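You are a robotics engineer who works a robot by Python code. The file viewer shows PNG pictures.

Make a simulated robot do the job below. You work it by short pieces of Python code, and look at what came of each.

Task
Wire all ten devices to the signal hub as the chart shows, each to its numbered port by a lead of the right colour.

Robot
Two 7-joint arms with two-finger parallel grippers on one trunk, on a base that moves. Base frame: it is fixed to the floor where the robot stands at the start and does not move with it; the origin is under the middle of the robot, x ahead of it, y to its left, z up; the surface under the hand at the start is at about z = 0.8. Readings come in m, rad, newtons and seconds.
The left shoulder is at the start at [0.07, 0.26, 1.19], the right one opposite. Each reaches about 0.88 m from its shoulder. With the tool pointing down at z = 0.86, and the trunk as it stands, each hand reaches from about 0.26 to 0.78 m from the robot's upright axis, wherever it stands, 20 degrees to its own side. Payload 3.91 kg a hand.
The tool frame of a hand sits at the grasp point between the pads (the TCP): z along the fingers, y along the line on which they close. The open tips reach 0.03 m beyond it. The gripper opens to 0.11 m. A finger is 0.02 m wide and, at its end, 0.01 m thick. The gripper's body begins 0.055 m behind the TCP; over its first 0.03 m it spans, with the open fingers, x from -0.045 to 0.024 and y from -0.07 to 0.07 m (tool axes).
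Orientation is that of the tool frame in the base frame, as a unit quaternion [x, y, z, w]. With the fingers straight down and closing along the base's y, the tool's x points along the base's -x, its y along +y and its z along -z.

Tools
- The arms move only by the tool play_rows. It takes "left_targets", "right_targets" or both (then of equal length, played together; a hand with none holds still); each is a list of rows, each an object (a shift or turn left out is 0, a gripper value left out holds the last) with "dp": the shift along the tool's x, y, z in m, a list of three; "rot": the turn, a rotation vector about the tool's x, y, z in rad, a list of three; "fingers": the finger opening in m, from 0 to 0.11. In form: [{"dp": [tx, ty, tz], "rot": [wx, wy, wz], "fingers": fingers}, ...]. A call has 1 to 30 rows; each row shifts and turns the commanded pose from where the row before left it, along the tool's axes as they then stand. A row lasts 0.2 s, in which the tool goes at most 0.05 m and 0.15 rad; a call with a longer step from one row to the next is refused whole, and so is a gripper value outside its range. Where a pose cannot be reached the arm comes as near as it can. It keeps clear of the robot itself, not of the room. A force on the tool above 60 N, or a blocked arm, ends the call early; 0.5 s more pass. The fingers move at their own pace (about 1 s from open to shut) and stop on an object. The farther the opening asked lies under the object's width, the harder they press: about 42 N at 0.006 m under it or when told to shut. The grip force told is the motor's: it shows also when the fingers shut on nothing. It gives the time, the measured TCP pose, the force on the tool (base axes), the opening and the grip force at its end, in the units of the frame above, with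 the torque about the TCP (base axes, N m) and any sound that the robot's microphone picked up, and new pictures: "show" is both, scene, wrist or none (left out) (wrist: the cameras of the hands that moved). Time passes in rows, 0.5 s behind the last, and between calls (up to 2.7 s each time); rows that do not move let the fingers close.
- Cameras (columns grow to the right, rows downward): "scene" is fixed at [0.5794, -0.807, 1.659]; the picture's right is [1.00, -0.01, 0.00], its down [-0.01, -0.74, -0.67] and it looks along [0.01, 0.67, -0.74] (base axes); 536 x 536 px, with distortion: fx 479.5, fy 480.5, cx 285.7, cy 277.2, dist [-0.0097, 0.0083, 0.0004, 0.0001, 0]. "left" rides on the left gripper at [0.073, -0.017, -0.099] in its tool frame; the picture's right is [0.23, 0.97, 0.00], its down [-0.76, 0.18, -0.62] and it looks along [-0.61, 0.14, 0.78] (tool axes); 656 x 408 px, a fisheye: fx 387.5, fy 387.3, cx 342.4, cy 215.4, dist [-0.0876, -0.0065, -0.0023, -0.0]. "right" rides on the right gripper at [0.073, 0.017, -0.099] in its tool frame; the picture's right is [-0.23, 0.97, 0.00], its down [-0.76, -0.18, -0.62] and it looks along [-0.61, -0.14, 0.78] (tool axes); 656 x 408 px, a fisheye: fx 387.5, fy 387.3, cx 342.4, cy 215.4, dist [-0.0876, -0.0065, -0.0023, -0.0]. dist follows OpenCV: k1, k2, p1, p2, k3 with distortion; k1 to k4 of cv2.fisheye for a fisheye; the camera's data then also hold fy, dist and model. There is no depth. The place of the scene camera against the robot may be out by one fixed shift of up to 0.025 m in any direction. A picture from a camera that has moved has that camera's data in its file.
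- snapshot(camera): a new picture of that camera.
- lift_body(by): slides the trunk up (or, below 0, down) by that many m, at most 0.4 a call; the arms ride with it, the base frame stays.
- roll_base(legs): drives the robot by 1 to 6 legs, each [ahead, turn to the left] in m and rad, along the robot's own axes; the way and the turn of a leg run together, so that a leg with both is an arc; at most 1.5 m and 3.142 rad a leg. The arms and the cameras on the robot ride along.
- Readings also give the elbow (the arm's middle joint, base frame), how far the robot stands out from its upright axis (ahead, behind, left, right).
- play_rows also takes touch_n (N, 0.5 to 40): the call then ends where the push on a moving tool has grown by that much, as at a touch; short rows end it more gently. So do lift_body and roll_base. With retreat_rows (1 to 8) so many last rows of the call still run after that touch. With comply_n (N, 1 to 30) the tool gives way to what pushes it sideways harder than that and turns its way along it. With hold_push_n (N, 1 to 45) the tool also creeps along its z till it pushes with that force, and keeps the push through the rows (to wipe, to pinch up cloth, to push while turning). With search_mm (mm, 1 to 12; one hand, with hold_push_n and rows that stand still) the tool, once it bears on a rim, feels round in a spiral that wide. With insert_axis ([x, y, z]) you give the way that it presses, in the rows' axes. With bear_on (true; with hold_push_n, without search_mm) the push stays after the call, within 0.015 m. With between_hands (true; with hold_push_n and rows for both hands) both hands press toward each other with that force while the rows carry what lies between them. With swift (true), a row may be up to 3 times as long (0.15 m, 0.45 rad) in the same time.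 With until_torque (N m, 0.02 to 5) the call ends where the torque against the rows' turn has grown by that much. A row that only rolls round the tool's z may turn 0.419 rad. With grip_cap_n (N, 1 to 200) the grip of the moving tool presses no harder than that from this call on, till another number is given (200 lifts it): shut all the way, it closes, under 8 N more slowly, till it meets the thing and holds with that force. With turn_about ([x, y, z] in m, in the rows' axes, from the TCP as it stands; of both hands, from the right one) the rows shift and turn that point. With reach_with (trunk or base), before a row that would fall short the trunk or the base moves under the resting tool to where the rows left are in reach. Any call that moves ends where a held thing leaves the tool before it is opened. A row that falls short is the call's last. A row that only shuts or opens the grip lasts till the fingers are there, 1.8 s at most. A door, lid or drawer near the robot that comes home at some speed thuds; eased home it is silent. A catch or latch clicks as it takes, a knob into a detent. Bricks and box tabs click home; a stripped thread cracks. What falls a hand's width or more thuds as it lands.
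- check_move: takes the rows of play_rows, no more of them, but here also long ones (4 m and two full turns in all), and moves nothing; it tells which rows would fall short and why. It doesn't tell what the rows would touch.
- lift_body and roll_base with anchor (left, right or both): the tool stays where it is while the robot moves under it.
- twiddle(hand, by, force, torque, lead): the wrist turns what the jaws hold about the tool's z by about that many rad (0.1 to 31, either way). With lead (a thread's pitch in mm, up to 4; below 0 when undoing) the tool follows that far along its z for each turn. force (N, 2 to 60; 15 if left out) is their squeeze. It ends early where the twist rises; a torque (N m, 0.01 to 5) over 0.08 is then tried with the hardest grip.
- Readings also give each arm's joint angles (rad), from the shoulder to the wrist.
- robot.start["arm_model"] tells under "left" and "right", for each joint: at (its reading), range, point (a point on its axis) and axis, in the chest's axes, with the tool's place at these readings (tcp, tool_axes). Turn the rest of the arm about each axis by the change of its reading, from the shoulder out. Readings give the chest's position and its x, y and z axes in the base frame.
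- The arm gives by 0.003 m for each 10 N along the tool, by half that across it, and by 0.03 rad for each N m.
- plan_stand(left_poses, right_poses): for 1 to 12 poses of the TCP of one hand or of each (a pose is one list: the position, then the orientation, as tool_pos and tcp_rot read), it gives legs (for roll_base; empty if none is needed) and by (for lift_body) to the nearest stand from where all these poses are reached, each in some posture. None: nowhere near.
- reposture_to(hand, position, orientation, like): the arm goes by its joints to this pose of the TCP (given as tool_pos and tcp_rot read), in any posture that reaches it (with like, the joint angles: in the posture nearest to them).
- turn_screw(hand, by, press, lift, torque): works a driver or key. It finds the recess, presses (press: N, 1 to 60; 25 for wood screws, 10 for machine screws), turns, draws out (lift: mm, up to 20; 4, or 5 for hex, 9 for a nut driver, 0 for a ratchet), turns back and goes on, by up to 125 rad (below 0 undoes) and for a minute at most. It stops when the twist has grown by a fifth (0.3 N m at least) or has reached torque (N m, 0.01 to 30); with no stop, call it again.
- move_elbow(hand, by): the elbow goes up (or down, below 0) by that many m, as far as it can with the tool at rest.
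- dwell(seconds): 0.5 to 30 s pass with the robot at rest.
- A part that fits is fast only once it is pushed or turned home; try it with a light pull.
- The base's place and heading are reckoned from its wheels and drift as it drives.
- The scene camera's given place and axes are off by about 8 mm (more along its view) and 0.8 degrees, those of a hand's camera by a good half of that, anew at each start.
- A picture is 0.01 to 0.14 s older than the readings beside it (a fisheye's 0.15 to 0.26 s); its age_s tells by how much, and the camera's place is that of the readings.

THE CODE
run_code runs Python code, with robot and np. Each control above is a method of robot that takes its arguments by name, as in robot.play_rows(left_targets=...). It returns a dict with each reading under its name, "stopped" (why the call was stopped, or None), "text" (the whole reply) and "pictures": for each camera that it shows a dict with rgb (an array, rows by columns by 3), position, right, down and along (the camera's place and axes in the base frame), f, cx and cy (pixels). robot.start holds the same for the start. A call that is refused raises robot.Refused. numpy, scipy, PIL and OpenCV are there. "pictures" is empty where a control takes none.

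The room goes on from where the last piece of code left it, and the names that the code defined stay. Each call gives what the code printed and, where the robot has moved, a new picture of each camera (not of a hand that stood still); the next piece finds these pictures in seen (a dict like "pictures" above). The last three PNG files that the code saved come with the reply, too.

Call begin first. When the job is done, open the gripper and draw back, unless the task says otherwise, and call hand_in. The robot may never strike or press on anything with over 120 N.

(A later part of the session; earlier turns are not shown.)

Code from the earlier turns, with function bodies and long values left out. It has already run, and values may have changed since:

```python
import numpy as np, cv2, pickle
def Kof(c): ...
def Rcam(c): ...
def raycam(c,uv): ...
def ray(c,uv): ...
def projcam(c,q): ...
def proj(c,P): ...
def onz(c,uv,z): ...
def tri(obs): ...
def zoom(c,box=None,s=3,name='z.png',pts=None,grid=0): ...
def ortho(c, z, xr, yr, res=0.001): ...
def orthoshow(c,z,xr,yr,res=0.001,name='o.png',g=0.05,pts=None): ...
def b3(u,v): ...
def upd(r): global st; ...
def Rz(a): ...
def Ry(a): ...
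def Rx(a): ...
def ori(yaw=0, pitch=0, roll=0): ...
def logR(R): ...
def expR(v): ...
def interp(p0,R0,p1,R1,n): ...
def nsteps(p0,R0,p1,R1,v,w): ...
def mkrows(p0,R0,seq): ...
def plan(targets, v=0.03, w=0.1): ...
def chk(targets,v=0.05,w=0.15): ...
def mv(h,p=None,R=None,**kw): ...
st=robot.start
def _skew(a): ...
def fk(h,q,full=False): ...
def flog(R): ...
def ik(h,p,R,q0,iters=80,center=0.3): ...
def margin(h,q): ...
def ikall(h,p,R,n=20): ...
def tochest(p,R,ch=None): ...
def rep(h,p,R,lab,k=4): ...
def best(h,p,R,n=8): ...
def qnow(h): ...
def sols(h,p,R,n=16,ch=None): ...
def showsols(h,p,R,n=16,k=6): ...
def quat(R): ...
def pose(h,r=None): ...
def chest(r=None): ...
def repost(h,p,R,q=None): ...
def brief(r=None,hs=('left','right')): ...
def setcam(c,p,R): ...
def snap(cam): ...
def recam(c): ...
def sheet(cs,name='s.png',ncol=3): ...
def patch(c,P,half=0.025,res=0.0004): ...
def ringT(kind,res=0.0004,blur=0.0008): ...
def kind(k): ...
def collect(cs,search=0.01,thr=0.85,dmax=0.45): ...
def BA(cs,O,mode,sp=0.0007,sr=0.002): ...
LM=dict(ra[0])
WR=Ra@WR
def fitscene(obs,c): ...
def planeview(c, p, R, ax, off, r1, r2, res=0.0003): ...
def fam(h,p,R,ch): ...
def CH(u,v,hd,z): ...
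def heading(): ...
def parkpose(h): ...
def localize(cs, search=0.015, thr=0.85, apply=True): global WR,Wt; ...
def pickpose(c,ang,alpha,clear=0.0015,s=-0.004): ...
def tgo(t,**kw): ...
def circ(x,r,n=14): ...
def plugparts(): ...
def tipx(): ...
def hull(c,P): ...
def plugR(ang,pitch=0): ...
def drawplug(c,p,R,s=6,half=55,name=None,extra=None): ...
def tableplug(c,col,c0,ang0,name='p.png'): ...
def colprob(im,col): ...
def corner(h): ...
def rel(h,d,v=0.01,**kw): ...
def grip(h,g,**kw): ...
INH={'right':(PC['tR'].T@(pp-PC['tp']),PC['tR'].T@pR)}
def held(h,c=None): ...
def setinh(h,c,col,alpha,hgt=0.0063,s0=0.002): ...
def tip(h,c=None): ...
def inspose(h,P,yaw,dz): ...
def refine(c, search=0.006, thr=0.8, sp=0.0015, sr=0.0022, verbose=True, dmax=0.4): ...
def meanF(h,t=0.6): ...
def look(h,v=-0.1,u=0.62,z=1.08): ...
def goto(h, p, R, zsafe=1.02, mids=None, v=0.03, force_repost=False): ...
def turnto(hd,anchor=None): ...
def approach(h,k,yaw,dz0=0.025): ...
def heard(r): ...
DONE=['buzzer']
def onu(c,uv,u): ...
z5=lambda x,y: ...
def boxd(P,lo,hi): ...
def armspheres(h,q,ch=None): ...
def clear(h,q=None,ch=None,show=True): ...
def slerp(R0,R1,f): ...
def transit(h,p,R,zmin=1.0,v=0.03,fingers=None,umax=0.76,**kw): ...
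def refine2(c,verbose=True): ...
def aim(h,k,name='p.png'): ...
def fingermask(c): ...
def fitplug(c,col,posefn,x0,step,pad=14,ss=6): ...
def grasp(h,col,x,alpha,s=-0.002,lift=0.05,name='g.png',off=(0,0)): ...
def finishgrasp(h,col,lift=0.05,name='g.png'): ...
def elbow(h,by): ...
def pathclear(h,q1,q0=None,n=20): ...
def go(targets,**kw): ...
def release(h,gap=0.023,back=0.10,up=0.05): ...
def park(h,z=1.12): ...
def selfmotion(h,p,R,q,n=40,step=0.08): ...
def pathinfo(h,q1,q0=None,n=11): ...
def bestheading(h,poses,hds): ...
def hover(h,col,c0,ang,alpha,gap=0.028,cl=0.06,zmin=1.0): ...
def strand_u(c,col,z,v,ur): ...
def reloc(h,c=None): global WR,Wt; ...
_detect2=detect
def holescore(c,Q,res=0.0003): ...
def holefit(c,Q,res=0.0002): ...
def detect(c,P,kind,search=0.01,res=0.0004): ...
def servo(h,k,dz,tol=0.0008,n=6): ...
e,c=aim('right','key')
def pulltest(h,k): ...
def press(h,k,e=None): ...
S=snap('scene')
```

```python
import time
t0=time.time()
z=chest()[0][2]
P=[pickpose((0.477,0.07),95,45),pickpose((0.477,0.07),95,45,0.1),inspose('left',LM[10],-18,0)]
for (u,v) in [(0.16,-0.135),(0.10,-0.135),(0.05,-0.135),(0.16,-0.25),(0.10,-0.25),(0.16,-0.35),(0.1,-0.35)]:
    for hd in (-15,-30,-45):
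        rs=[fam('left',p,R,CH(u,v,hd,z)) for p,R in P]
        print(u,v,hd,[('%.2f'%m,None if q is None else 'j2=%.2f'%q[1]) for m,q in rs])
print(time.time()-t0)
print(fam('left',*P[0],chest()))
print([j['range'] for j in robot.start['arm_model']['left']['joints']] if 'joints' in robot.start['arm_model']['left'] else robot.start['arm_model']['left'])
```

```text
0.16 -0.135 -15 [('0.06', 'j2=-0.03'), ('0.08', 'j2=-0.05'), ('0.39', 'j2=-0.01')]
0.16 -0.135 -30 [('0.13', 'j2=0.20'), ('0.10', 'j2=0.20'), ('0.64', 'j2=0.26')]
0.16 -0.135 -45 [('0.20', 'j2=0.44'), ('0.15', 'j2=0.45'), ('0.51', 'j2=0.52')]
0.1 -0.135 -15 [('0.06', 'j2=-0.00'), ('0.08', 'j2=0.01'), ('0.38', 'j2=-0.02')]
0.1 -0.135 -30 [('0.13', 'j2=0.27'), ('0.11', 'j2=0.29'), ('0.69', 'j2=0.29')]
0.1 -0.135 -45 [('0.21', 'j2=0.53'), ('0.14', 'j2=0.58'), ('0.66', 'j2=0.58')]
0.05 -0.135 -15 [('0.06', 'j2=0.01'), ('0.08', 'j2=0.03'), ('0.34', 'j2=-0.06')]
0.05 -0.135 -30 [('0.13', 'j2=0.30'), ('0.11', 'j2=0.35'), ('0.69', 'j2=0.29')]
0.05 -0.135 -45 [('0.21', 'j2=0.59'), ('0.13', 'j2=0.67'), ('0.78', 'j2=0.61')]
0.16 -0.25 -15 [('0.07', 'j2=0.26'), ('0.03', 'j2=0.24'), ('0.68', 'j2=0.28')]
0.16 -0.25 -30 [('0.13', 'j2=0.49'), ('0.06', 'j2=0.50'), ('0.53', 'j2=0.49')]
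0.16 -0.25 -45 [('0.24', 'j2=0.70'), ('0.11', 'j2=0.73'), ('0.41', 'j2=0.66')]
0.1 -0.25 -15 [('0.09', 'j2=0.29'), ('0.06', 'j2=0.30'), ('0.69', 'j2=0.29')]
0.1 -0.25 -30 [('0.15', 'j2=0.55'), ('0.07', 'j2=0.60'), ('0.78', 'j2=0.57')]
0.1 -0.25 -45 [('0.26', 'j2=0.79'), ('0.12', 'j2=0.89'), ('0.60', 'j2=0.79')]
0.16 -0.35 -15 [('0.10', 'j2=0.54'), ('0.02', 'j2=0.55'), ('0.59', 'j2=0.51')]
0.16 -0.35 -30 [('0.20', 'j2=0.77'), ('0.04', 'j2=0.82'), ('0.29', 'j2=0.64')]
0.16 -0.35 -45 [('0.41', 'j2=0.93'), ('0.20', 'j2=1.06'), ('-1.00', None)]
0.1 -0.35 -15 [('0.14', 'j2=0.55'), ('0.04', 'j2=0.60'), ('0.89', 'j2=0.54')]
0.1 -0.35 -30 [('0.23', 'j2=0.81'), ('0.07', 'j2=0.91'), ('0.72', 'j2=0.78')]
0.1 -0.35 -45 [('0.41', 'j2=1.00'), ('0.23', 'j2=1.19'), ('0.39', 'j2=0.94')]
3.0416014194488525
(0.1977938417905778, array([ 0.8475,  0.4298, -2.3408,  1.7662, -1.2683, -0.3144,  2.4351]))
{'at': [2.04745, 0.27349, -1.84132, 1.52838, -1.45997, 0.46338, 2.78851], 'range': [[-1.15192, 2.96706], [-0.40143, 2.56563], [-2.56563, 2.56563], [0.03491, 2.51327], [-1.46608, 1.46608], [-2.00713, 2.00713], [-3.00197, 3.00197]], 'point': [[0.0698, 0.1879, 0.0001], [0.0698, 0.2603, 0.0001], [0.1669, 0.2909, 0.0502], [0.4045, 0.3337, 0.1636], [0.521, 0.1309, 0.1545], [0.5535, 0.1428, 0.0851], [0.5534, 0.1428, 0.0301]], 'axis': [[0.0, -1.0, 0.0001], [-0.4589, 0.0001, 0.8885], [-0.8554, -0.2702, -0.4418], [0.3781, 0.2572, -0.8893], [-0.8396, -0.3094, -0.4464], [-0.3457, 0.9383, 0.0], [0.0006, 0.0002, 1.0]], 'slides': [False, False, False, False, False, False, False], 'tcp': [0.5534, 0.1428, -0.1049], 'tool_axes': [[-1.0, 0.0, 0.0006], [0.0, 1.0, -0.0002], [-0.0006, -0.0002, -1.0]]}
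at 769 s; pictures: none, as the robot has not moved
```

```python
x=hover('left','y',(0.477,0.07),95,45,cl=0.05)
c=snap('left'); zoom(c,None,2,'l.png')
```

```text
margin 0.20 [ 0.8475  0.4298 -2.3408  1.7662 -1.2683 -0.3144  2.4351]
  clearance arm [('table', 0.068), ('hub', 0.127), ('chart', 0.172)]
  clearance grip [('table', 0.039), ('hub', 0.096), ('devs', 0.225)]
left at [0.479  0.0529 0.8769] err 2.1 mm 0.4 deg F [-0.1, -1.3, -0.9] q [ 0.96  0.42 -2.43  1.97 -1.25 -0.29  2.58]
  clearance arm [('table', 0.114), ('hub', 0.151), ('chart', 0.156)]
  clearance grip [('table', 0.084), ('hub', 0.113), ('devs', 0.234)]
plug [ 0.4782  0.0697 96.9545] cover 0.97
at 778 s; pictures: scene, left, p.png, l.png
```

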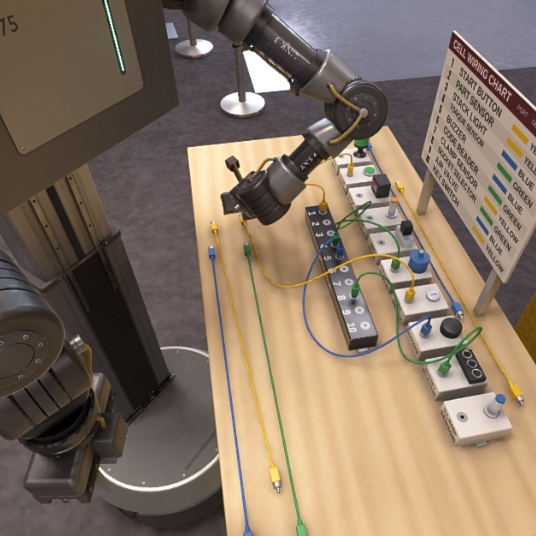

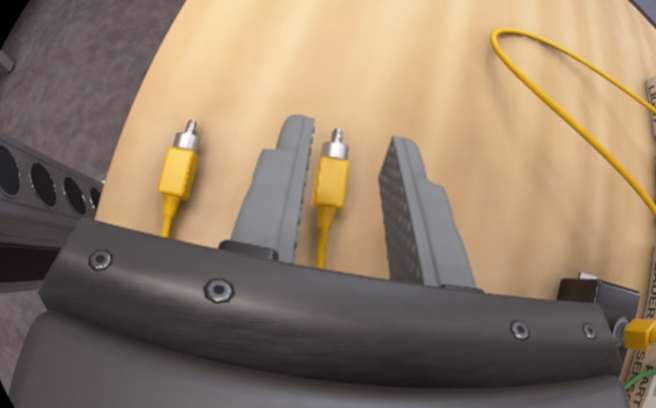

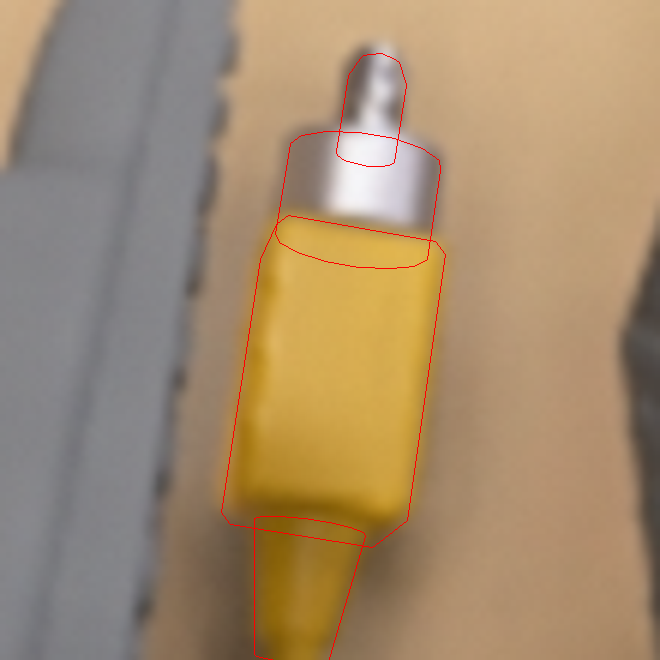

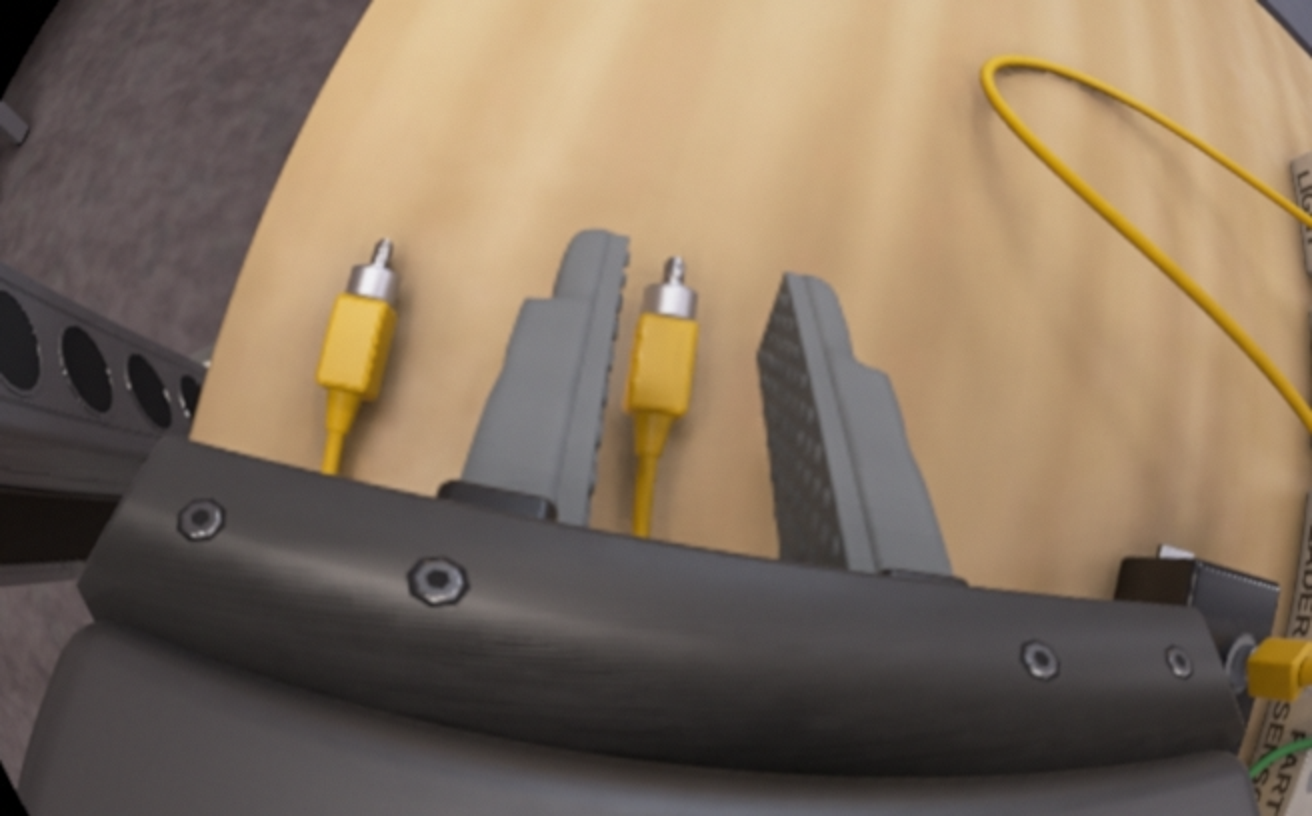

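```python
grasp('left','y',x,45,lift=0.04)
t={'left':[((0.51,0.02,0.96),ori(-83,-22)),((0.56,-0.10,1.04),ori(-60,5))]}
print(chk(t))
```

```text
plug [ 0.4765  0.0689 97.3032] cover 0.98
plug [ 0.4781  0.071  97.3027] cover 0.98
touch True corner height -0.2 mm F [0.3, -0.1, -0.1]
left p [0.481  0.0552 0.829 ] F [-0.5  0.3  0. ] T [-0.03, -0.03, 0.01] gap 0.0136 42.4 q [ 0.86  0.45 -2.37  1.76 -1.22 -0.3   2.43]
in hand: s=1.7 mm cover 0.92
left p [0.4816 0.0545 0.8705] F [ 0.2  0.6 -0.2] T [0.0, -0.03, 0.0] gap 0.0136 42.2 q [ 0.92  0.48 -2.35  1.94 -1.29 -0.31  2.55]
left hand would fall short: row 5, 6, 7, 8 (row 5: joint 3, 4 at its end (1 is at the shoulder); short by 0.004 m and 0.017 rad; the last pose is in reach with the trunk moved by -0.45 m; with reach_with the robot looks for a place from which the rows are in reach)
at 786 s; pictures: scene, left, g.png
```

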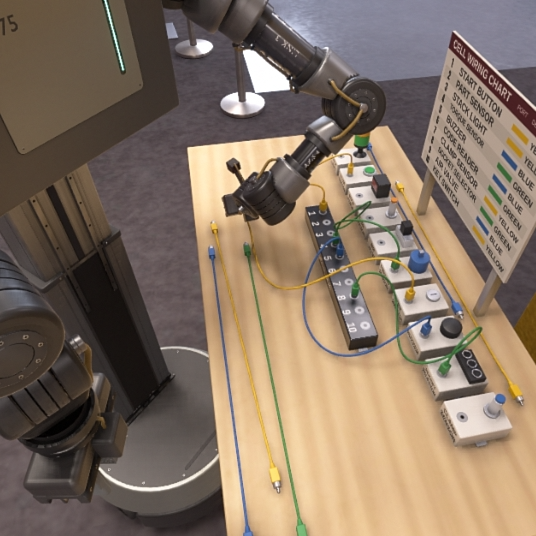

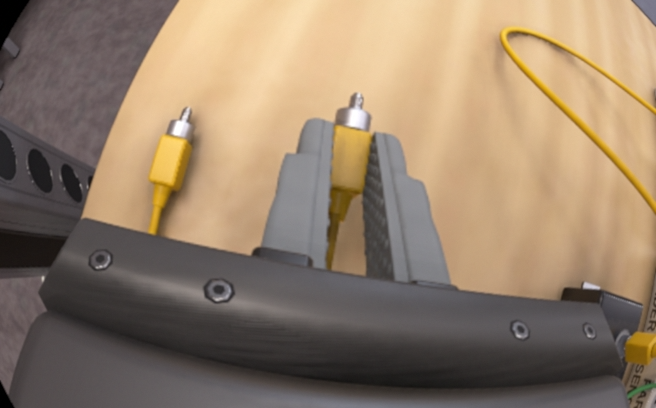

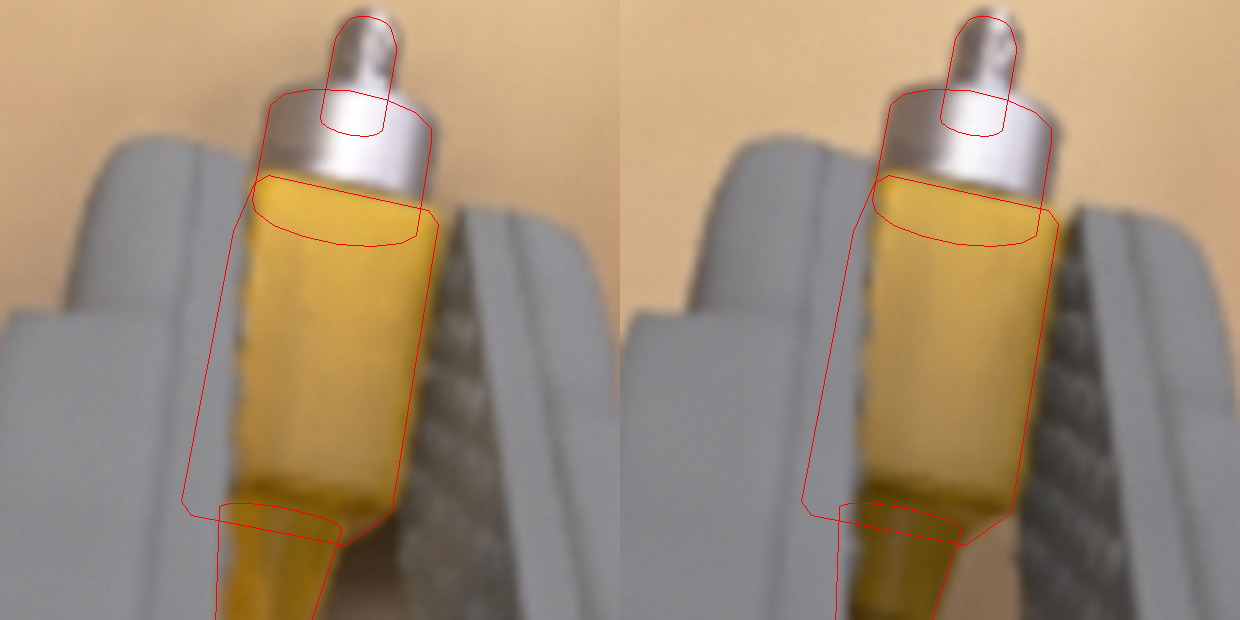

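```python
for t in [{'left':[((0.53,0.03,0.94),ori(-83,-22)),((0.62,-0.12,1.02),ori(-60,5))]},
          {'left':[((0.54,0.03,0.94),ori(-75,-20)),((0.64,-0.10,1.02),ori(-55,5))]},
          {'left':[((0.53,0.03,0.94),ori(-75,-20))]}]:
    print(chk(t))
```

```text
every row is in reach
every row is in reach
every row is in reach
at 786 s; pictures: scene
```

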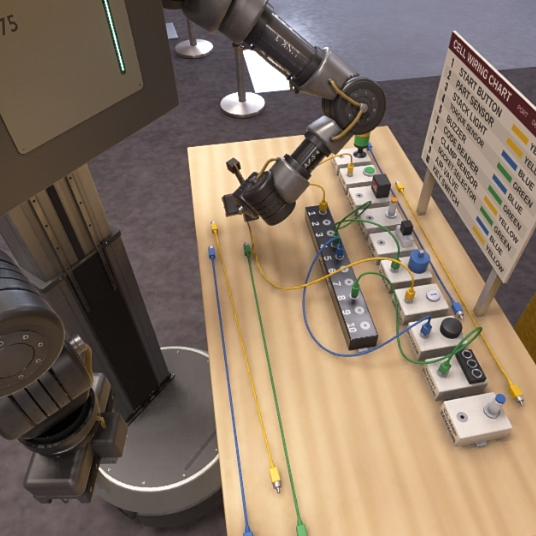

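```python
t={'left':[((0.53,0.03,0.95),ori(-80,-22)),((0.60,-0.12,1.04),ori(-60,5))]}
tgo(t,v=0.025,touch_n=4)
S1=snap('scene')
turnto(-30,'left'); brief(hs=('left',))
p,R=inspose('left',LM[10]+[-0.05,0.0,0],-25,0.15)
tgo({'left':[(p,R)]},v=0.025,touch_n=4); clear('left')
c=reloc('left'); zoom(c['rgb'][::-1,::-1],None,2,'l.png'); S=snap('scene'); zoom(S,(230,170,530,470),4,'z.png')
```

```text
left at [ 0.5996 -0.1235  1.0406] err 3.6 mm 0.3 deg F [-0.3, 0.5, 0.2] q [ 1.55  0.91 -2.15  2.52 -1.18 -0.56  2.81]
heading -30.1 chest [ 0.1613 -0.1374  1.4148] None
left p [ 0.5991 -0.1243  1.0407] F [ 0.2 -0.  -1.1] T [-0.01, -0.03, 0.0] gap 0.0136 41.8 q [ 1.68  0.54 -2.27  2.3  -0.96 -0.41  2.67]
NOT RUN: left hand would fall short: row 3, 4, 5, 6, 7 (row 3: joint 7 at its end (1 is at the shoulder); short by 0.027 m and 0.122 rad; another posture of the arm reaches the last pose; with reach_with the robot looks for a place from which the rows are in reach)
Traceback (most recent call last):
  File "code113", line 6, in <module>
    tgo({'left':[(p,R)]},v=0.025,touch_n=4); clear('left')
    ~~~^^^^^^^^^^^^^^^^^^^^^^^^^^^^^^^^^^^^
RuntimeError: out of reach
at 801 s; pictures: scene, right, left
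```

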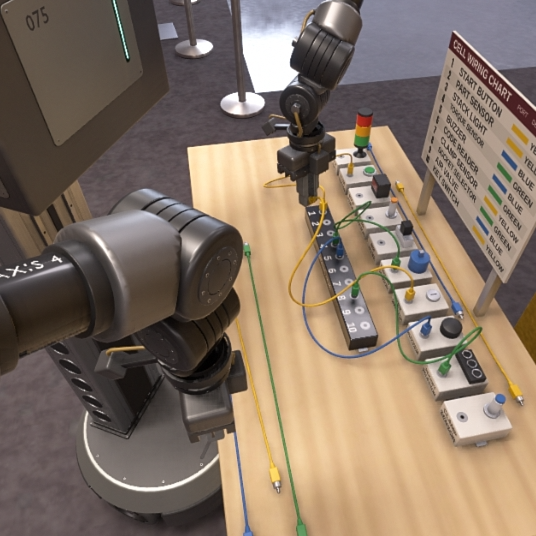

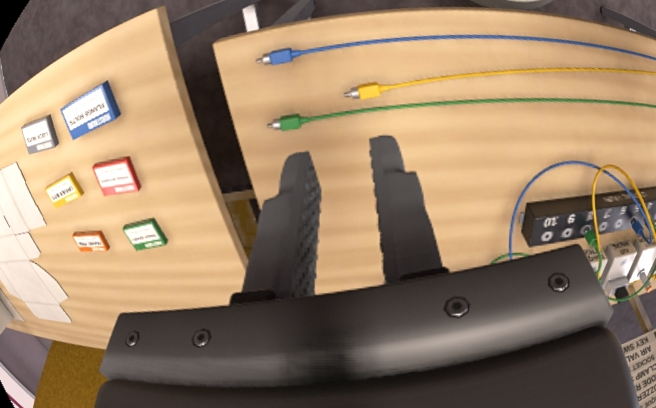

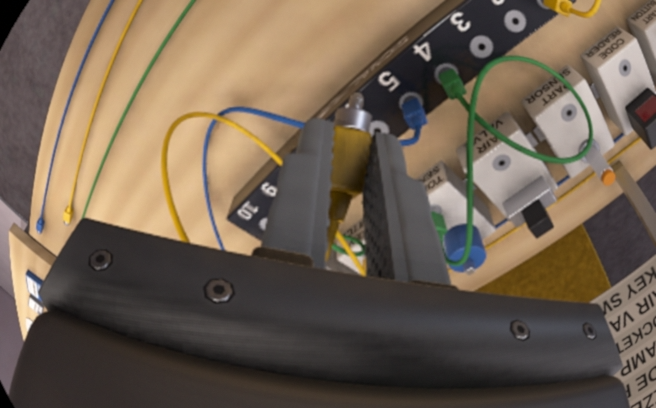

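```python
c=reloc('left')
print(fam('left',*inspose('left',LM[10],-20,0),chest()))
for yaw in (-25,-35,-45):
  for dz,du in ((0.15,-0.05),(0.10,-0.02),(0.08,0)):
    p,R=inspose('left',LM[10]+[du,0.0,0],yaw,dz)
    print(yaw,dz,fam('left',p,R,chest()),chk({'left':[(p,R)]})[:60])
```

```text
reloc n=5 hand shift [-1.4 -2.5  0. ] yaw -0.28 px 0.10
(0.6688555252505843, array([ 0.7795,  0.2838, -1.7415,  1.4929,  0.1273, -1.3383,  1.7445]))
-25 0.15 (0.24279795554309036, array([ 0.4938,  0.2048, -0.9279,  1.971 , -0.9346, -1.7643,  1.9379])) left hand would fall short: row 3, 4, 5, 6, 7 (row 3: joint 
-25 0.1 (0.46621764653062225, array([ 0.7524,  0.3526, -1.3911,  1.8327, -0.5201, -1.5409,  1.9873])) left hand would fall short: row 4, 5, 6, 7 (row 4: joint 5, 
-25 0.08 (0.5615828545203569, array([ 0.8095,  0.3778, -1.5247,  1.7606, -0.2839, -1.4455,  1.8738])) every row is in reach
-35 0.15 (0.40460809421168276, array([ 0.5135,  0.2785, -0.929 ,  2.02  , -0.9949, -1.6025,  1.8925])) left hand would fall short: row 3, 4, 5, 6 (row 3: joint 5, 
-35 0.1 (0.6255435604416542, array([ 0.8364,  0.4366, -1.5392,  1.8845, -0.3364, -1.3816,  1.8199])) every row is in reach
-35 0.08 (0.7087172739322696, array([ 0.8472,  0.4499, -1.6052,  1.8046, -0.1504, -1.2927,  1.6925])) every row is in reach
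-45 0.15 (0.46119174214352077, array([ 0.6326,  0.3894, -1.0605,  2.0521, -1.0048, -1.4037,  1.9347])) every row is in reach
-45 0.1 (0.606488855172137, array([ 1.1479,  0.4322, -1.9294,  1.9068, -0.3883, -1.1797,  2.113 ])) every row is in reach
-45 0.08 (0.6876350636760684, array([ 0.8258,  0.5163, -1.5772,  1.8256, -0.108 , -1.126 ,  1.5014])) every row is in reach
at 801 s; pictures: scene
```

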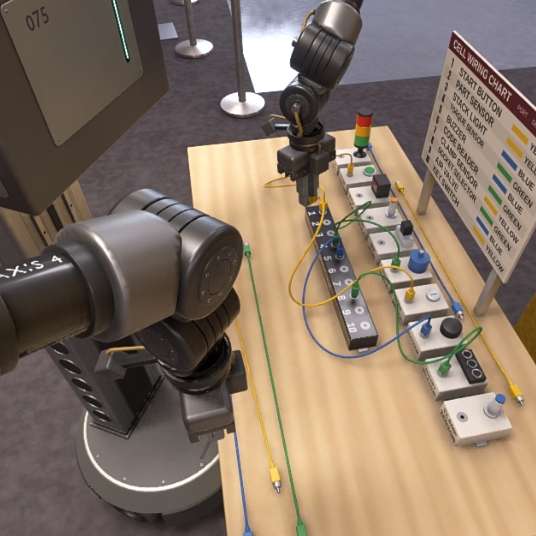

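```python
p1,R1=inspose('left',LM[10]+[-0.04,0.0,0],-45,0.15)
p2,R2=inspose('left',LM[10]+[-0.01,-0.13,0],-45,0.14)
print(pose('right')[0])
t={'left':[(p1,R1),(p2,R2)]}; print(chk(t))
tgo({'left':[(p1,R1)]},v=0.025,touch_n=4); S1=snap('scene')
tgo({'left':[(p2,R2)]},v=0.02,touch_n=4); clear('left')
c=snap('left'); zoom(c['rgb'][::-1,::-1],None,2,'l.png'); S=snap('scene'); sheet([S1['rgb'][170:470,230:530],S['rgb'][170:470,230:530]],'s.png',2); zoom(S,(230,170,530,470),4,'z.png')
```

```text
[ 0.3712 -0.6081  1.1202]
every row is in reach
left at [ 0.6231 -0.3228  1.0345] err 1.3 mm 0.3 deg F [-0.4, 0.2, -0.3] q [ 1.35  0.27 -1.97  2.03 -1.09 -1.18  2.93]
left at [ 0.6548 -0.4507  1.0263] err 2.4 mm 0.2 deg F [-0.3, -0.7, -0.4] q [ 1.28  0.12 -1.82  1.57 -0.78 -0.99  2.44]
  clearance arm [('chart', 0.174), ('hub', 0.229), ('table', 0.265)]
  clearance grip [('hub', 0.2), ('table', 0.218), ('tops', 0.235)]
at 816 s; pictures: scene, left, l.png, s.png, z.png
```

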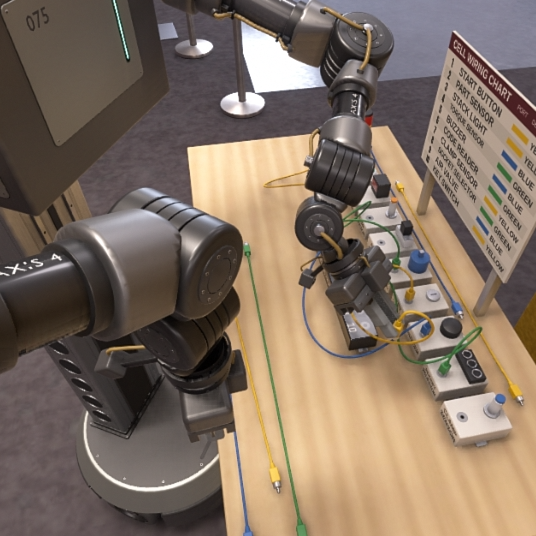

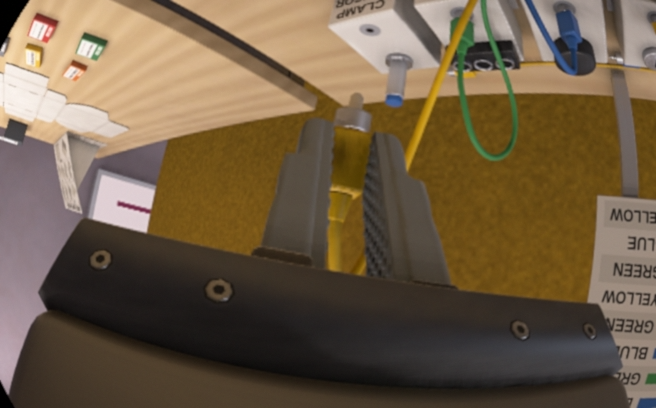

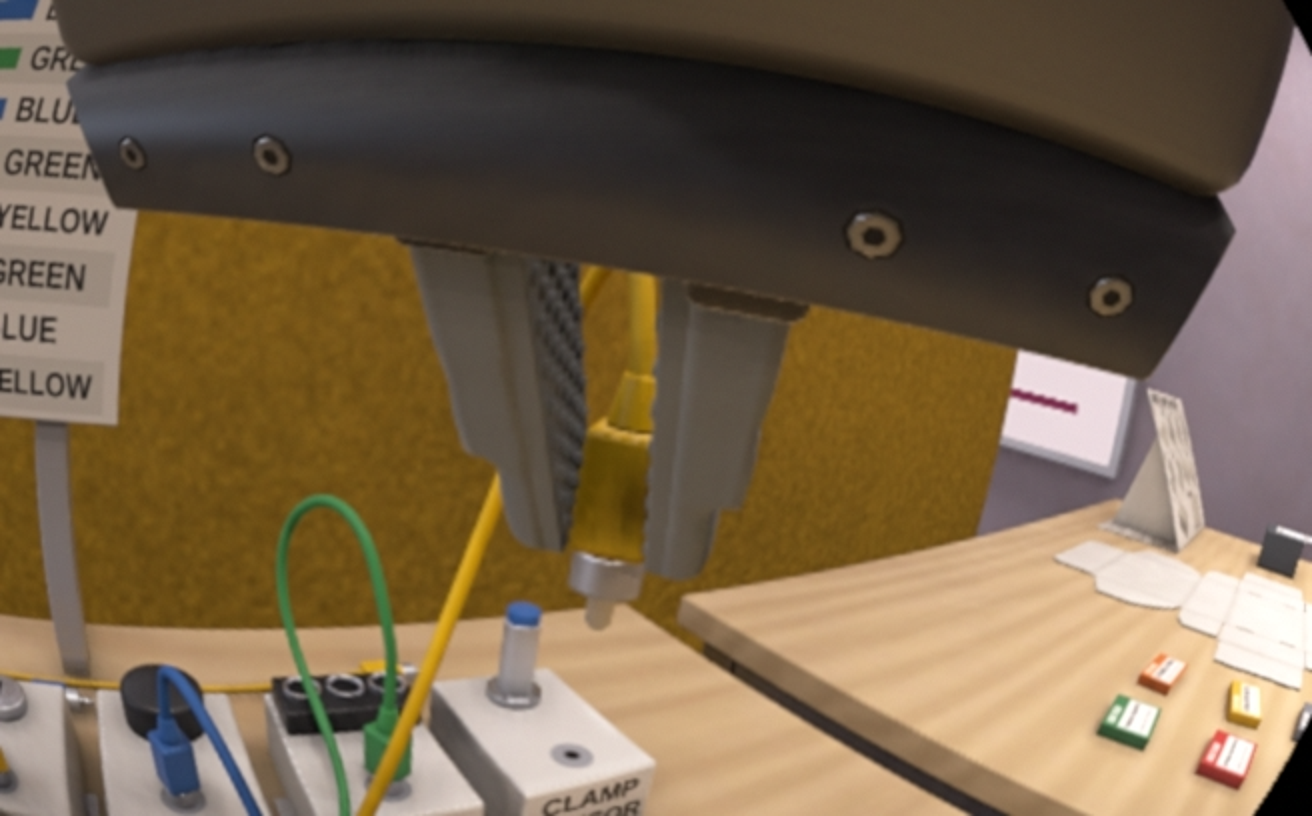

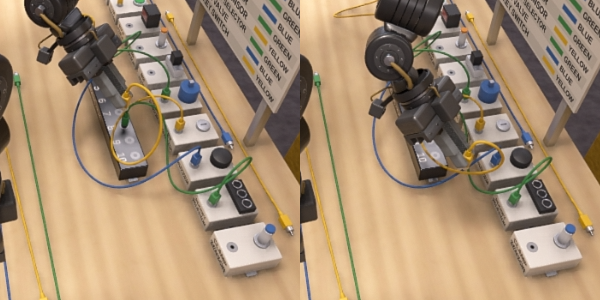

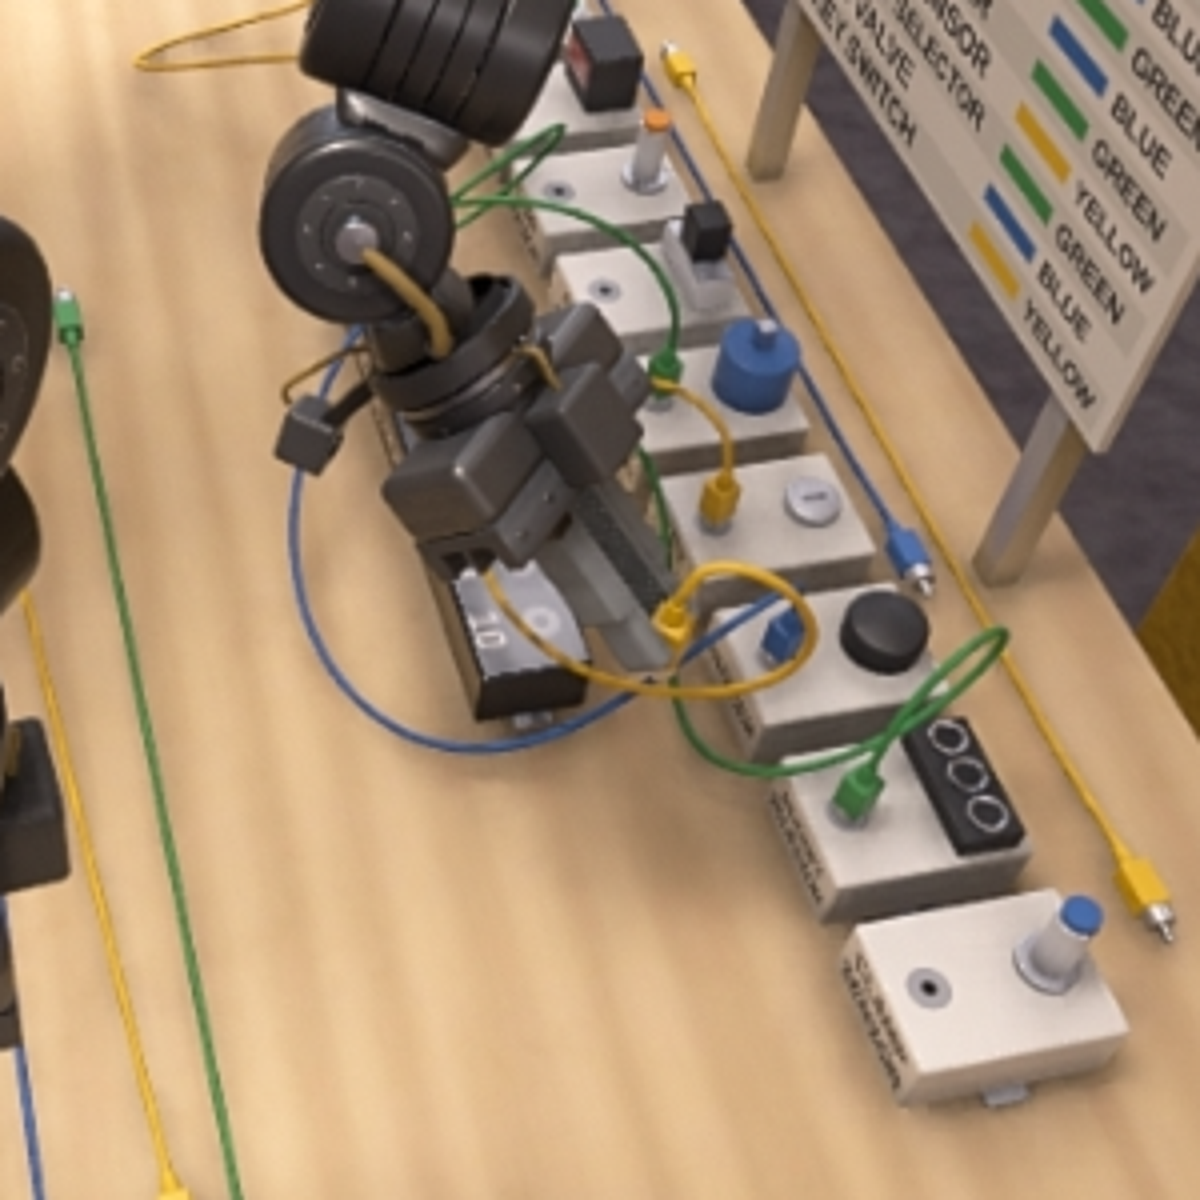

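```python
p3,R3=inspose('left',LM[10]+[0.02,-0.19,0],-50,0.26)
t={'left':[(p3,R3)]}; print(chk(t))
tgo(t,v=0.02,touch_n=3); clear('left')
S=snap('scene'); zoom(S,(230,170,530,470),4,'z.png'); c=snap('right'); zoom(c,None,2,'r.png')
```

```text
every row is in reach
left at [ 0.6829 -0.5101  1.145 ] err 1.8 mm 0.4 deg F [-0.1, -0.2, 0.4] q [ 1.44  0.06 -1.62  1.46 -0.99 -0.78  2.4 ]
  clearance arm [('chart', 0.19), ('tops', 0.348), ('hub', 0.352)]
  clearance grip [('chart', 0.228), ('hub', 0.304), ('tops', 0.31)]
at 822 s; pictures: scene, left, z.png, r.png
```

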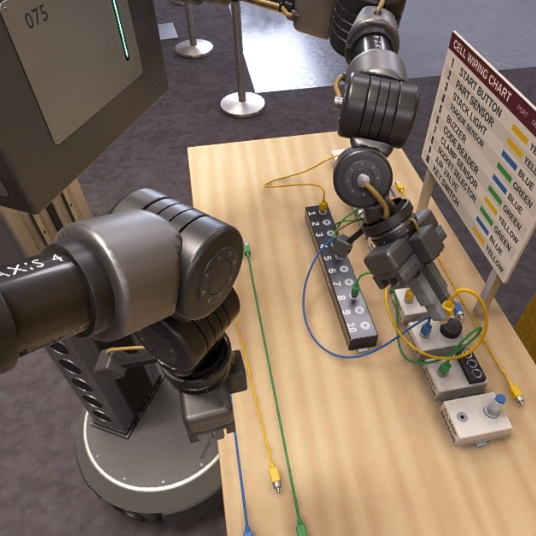

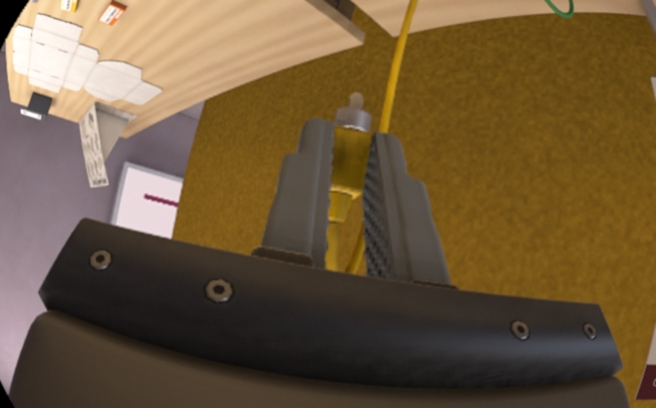

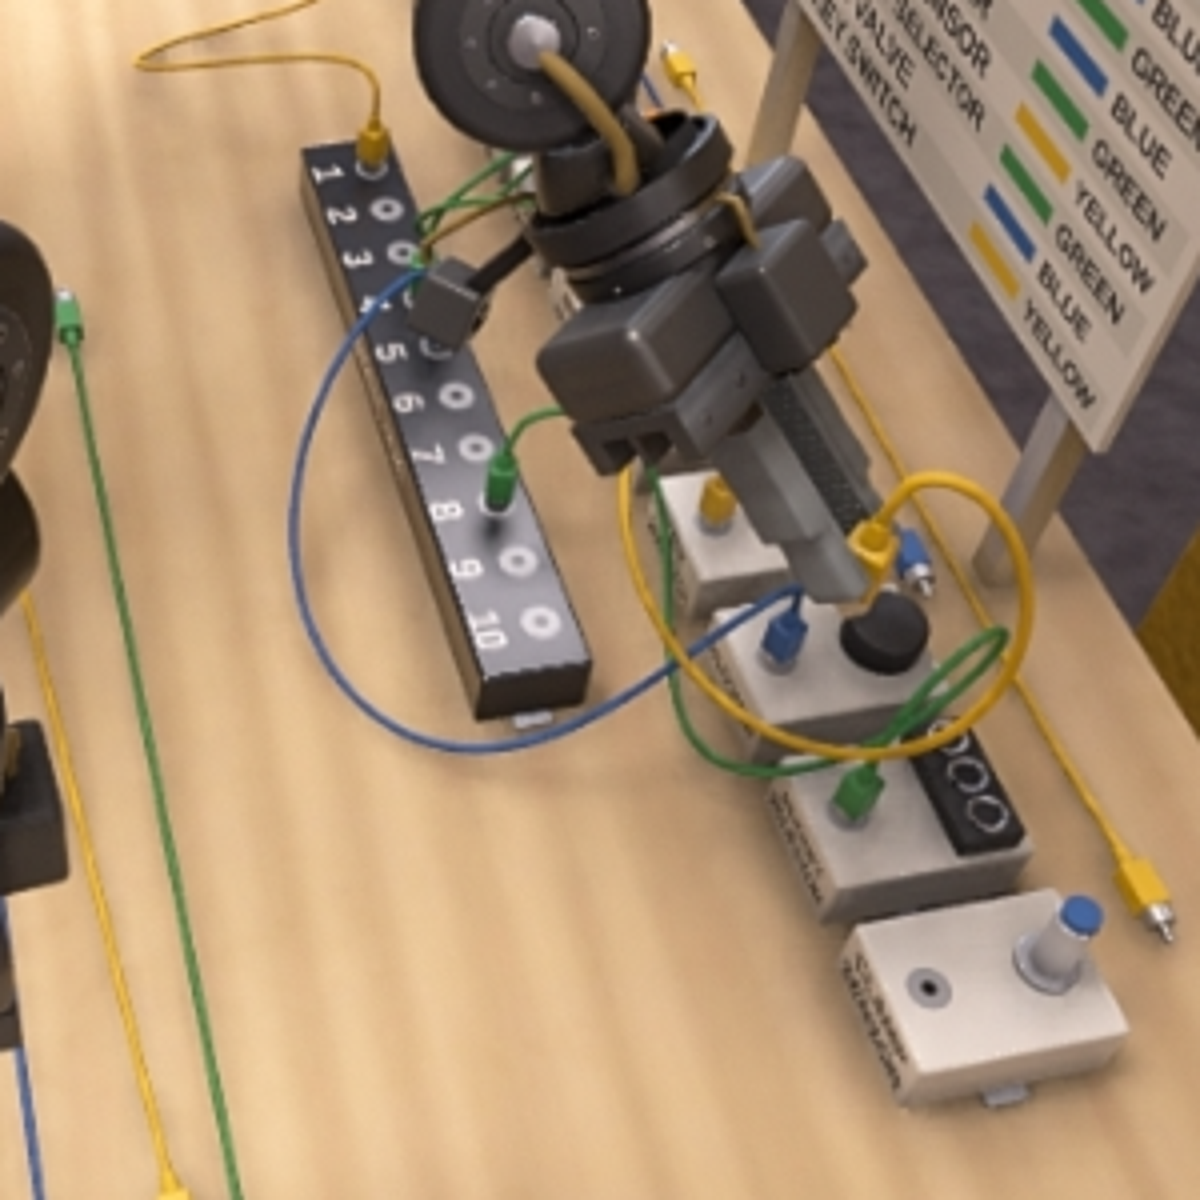

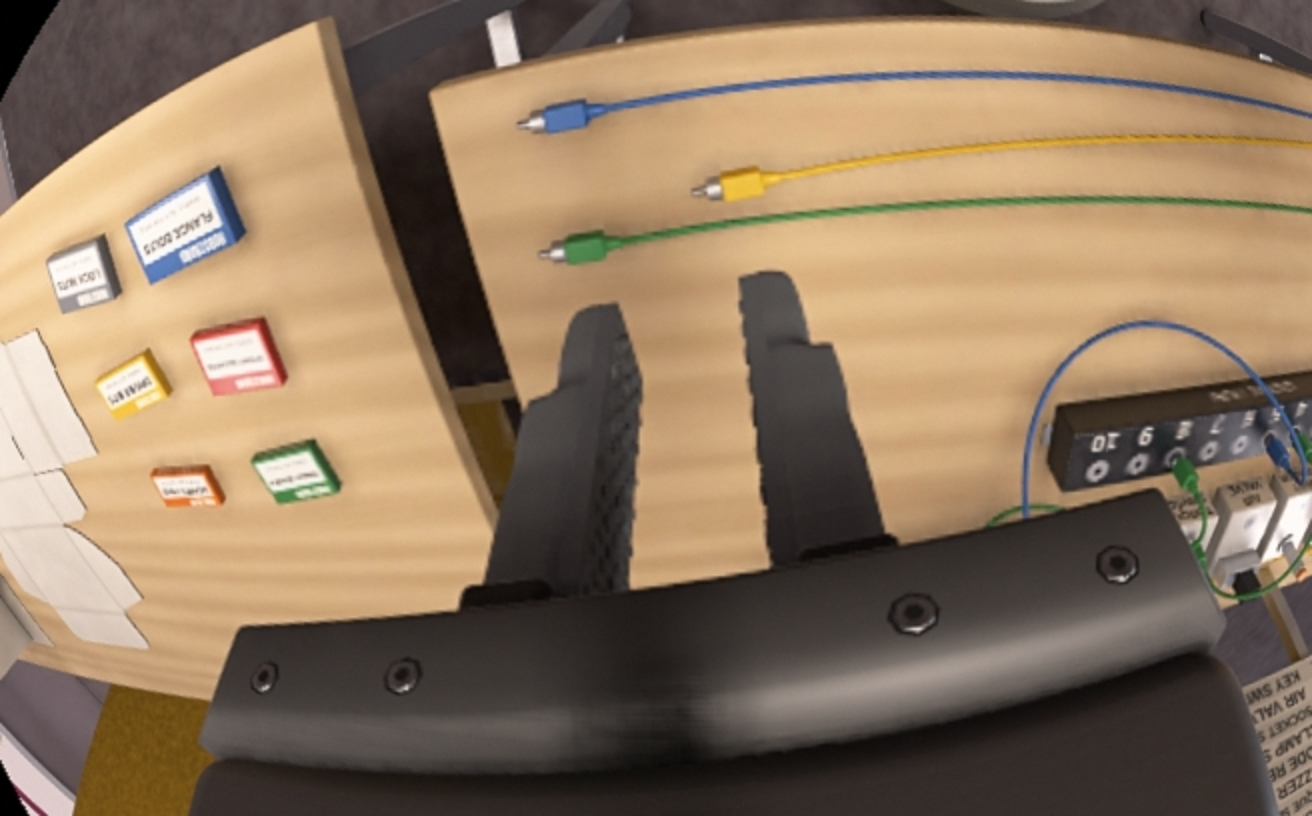

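```python
p4,R4=inspose('left',LM[10]+[-0.01,-0.19,0],-40,0.09)
p5,R5=inspose('left',LM[10]+[0,-0.0,0],-22,0.075)
print(chk({'left':[(p4,R4),(p5,R5)]}))
tgo({'left':[(p4,R4)]},v=0.02,touch_n=3); S1=snap('scene')
tgo({'left':[(p5,R5)]},v=0.015,touch_n=3); clear('left')
S=snap('scene'); sheet([cv2.resize(s['rgb'][190:450,260:520],None,fx=3,fy=3,interpolation=cv2.INTER_CUBIC) for s in (S1,S)],'s.png',2)
c=reloc('left'); zoom(c['rgb'][::-1,::-1],None,2,'l.png')
```

```text
every row is in reach
left at [ 0.6532 -0.5127  0.9765] err 1.9 mm 0.4 deg F [-0.9, 0.1, -0.2] q [ 1.19 -0.1  -1.87  1.17 -0.65 -0.9   2.37]
left at [ 0.6586 -0.329   0.9599] err 0.9 mm 0.1 deg F [0.4, -0.5, -0.9] q [ 0.87  0.29 -1.48  1.68 -0.95 -1.45  2.53]
  clearance arm [('hub', 0.165), ('table', 0.198), ('chart', 0.204)]
  clearance grip [('hub', 0.142), ('table', 0.151), ('devs', 0.198)]
reloc: too few rings 2
at 837 s; pictures: scene, left, s.png, l.png
```

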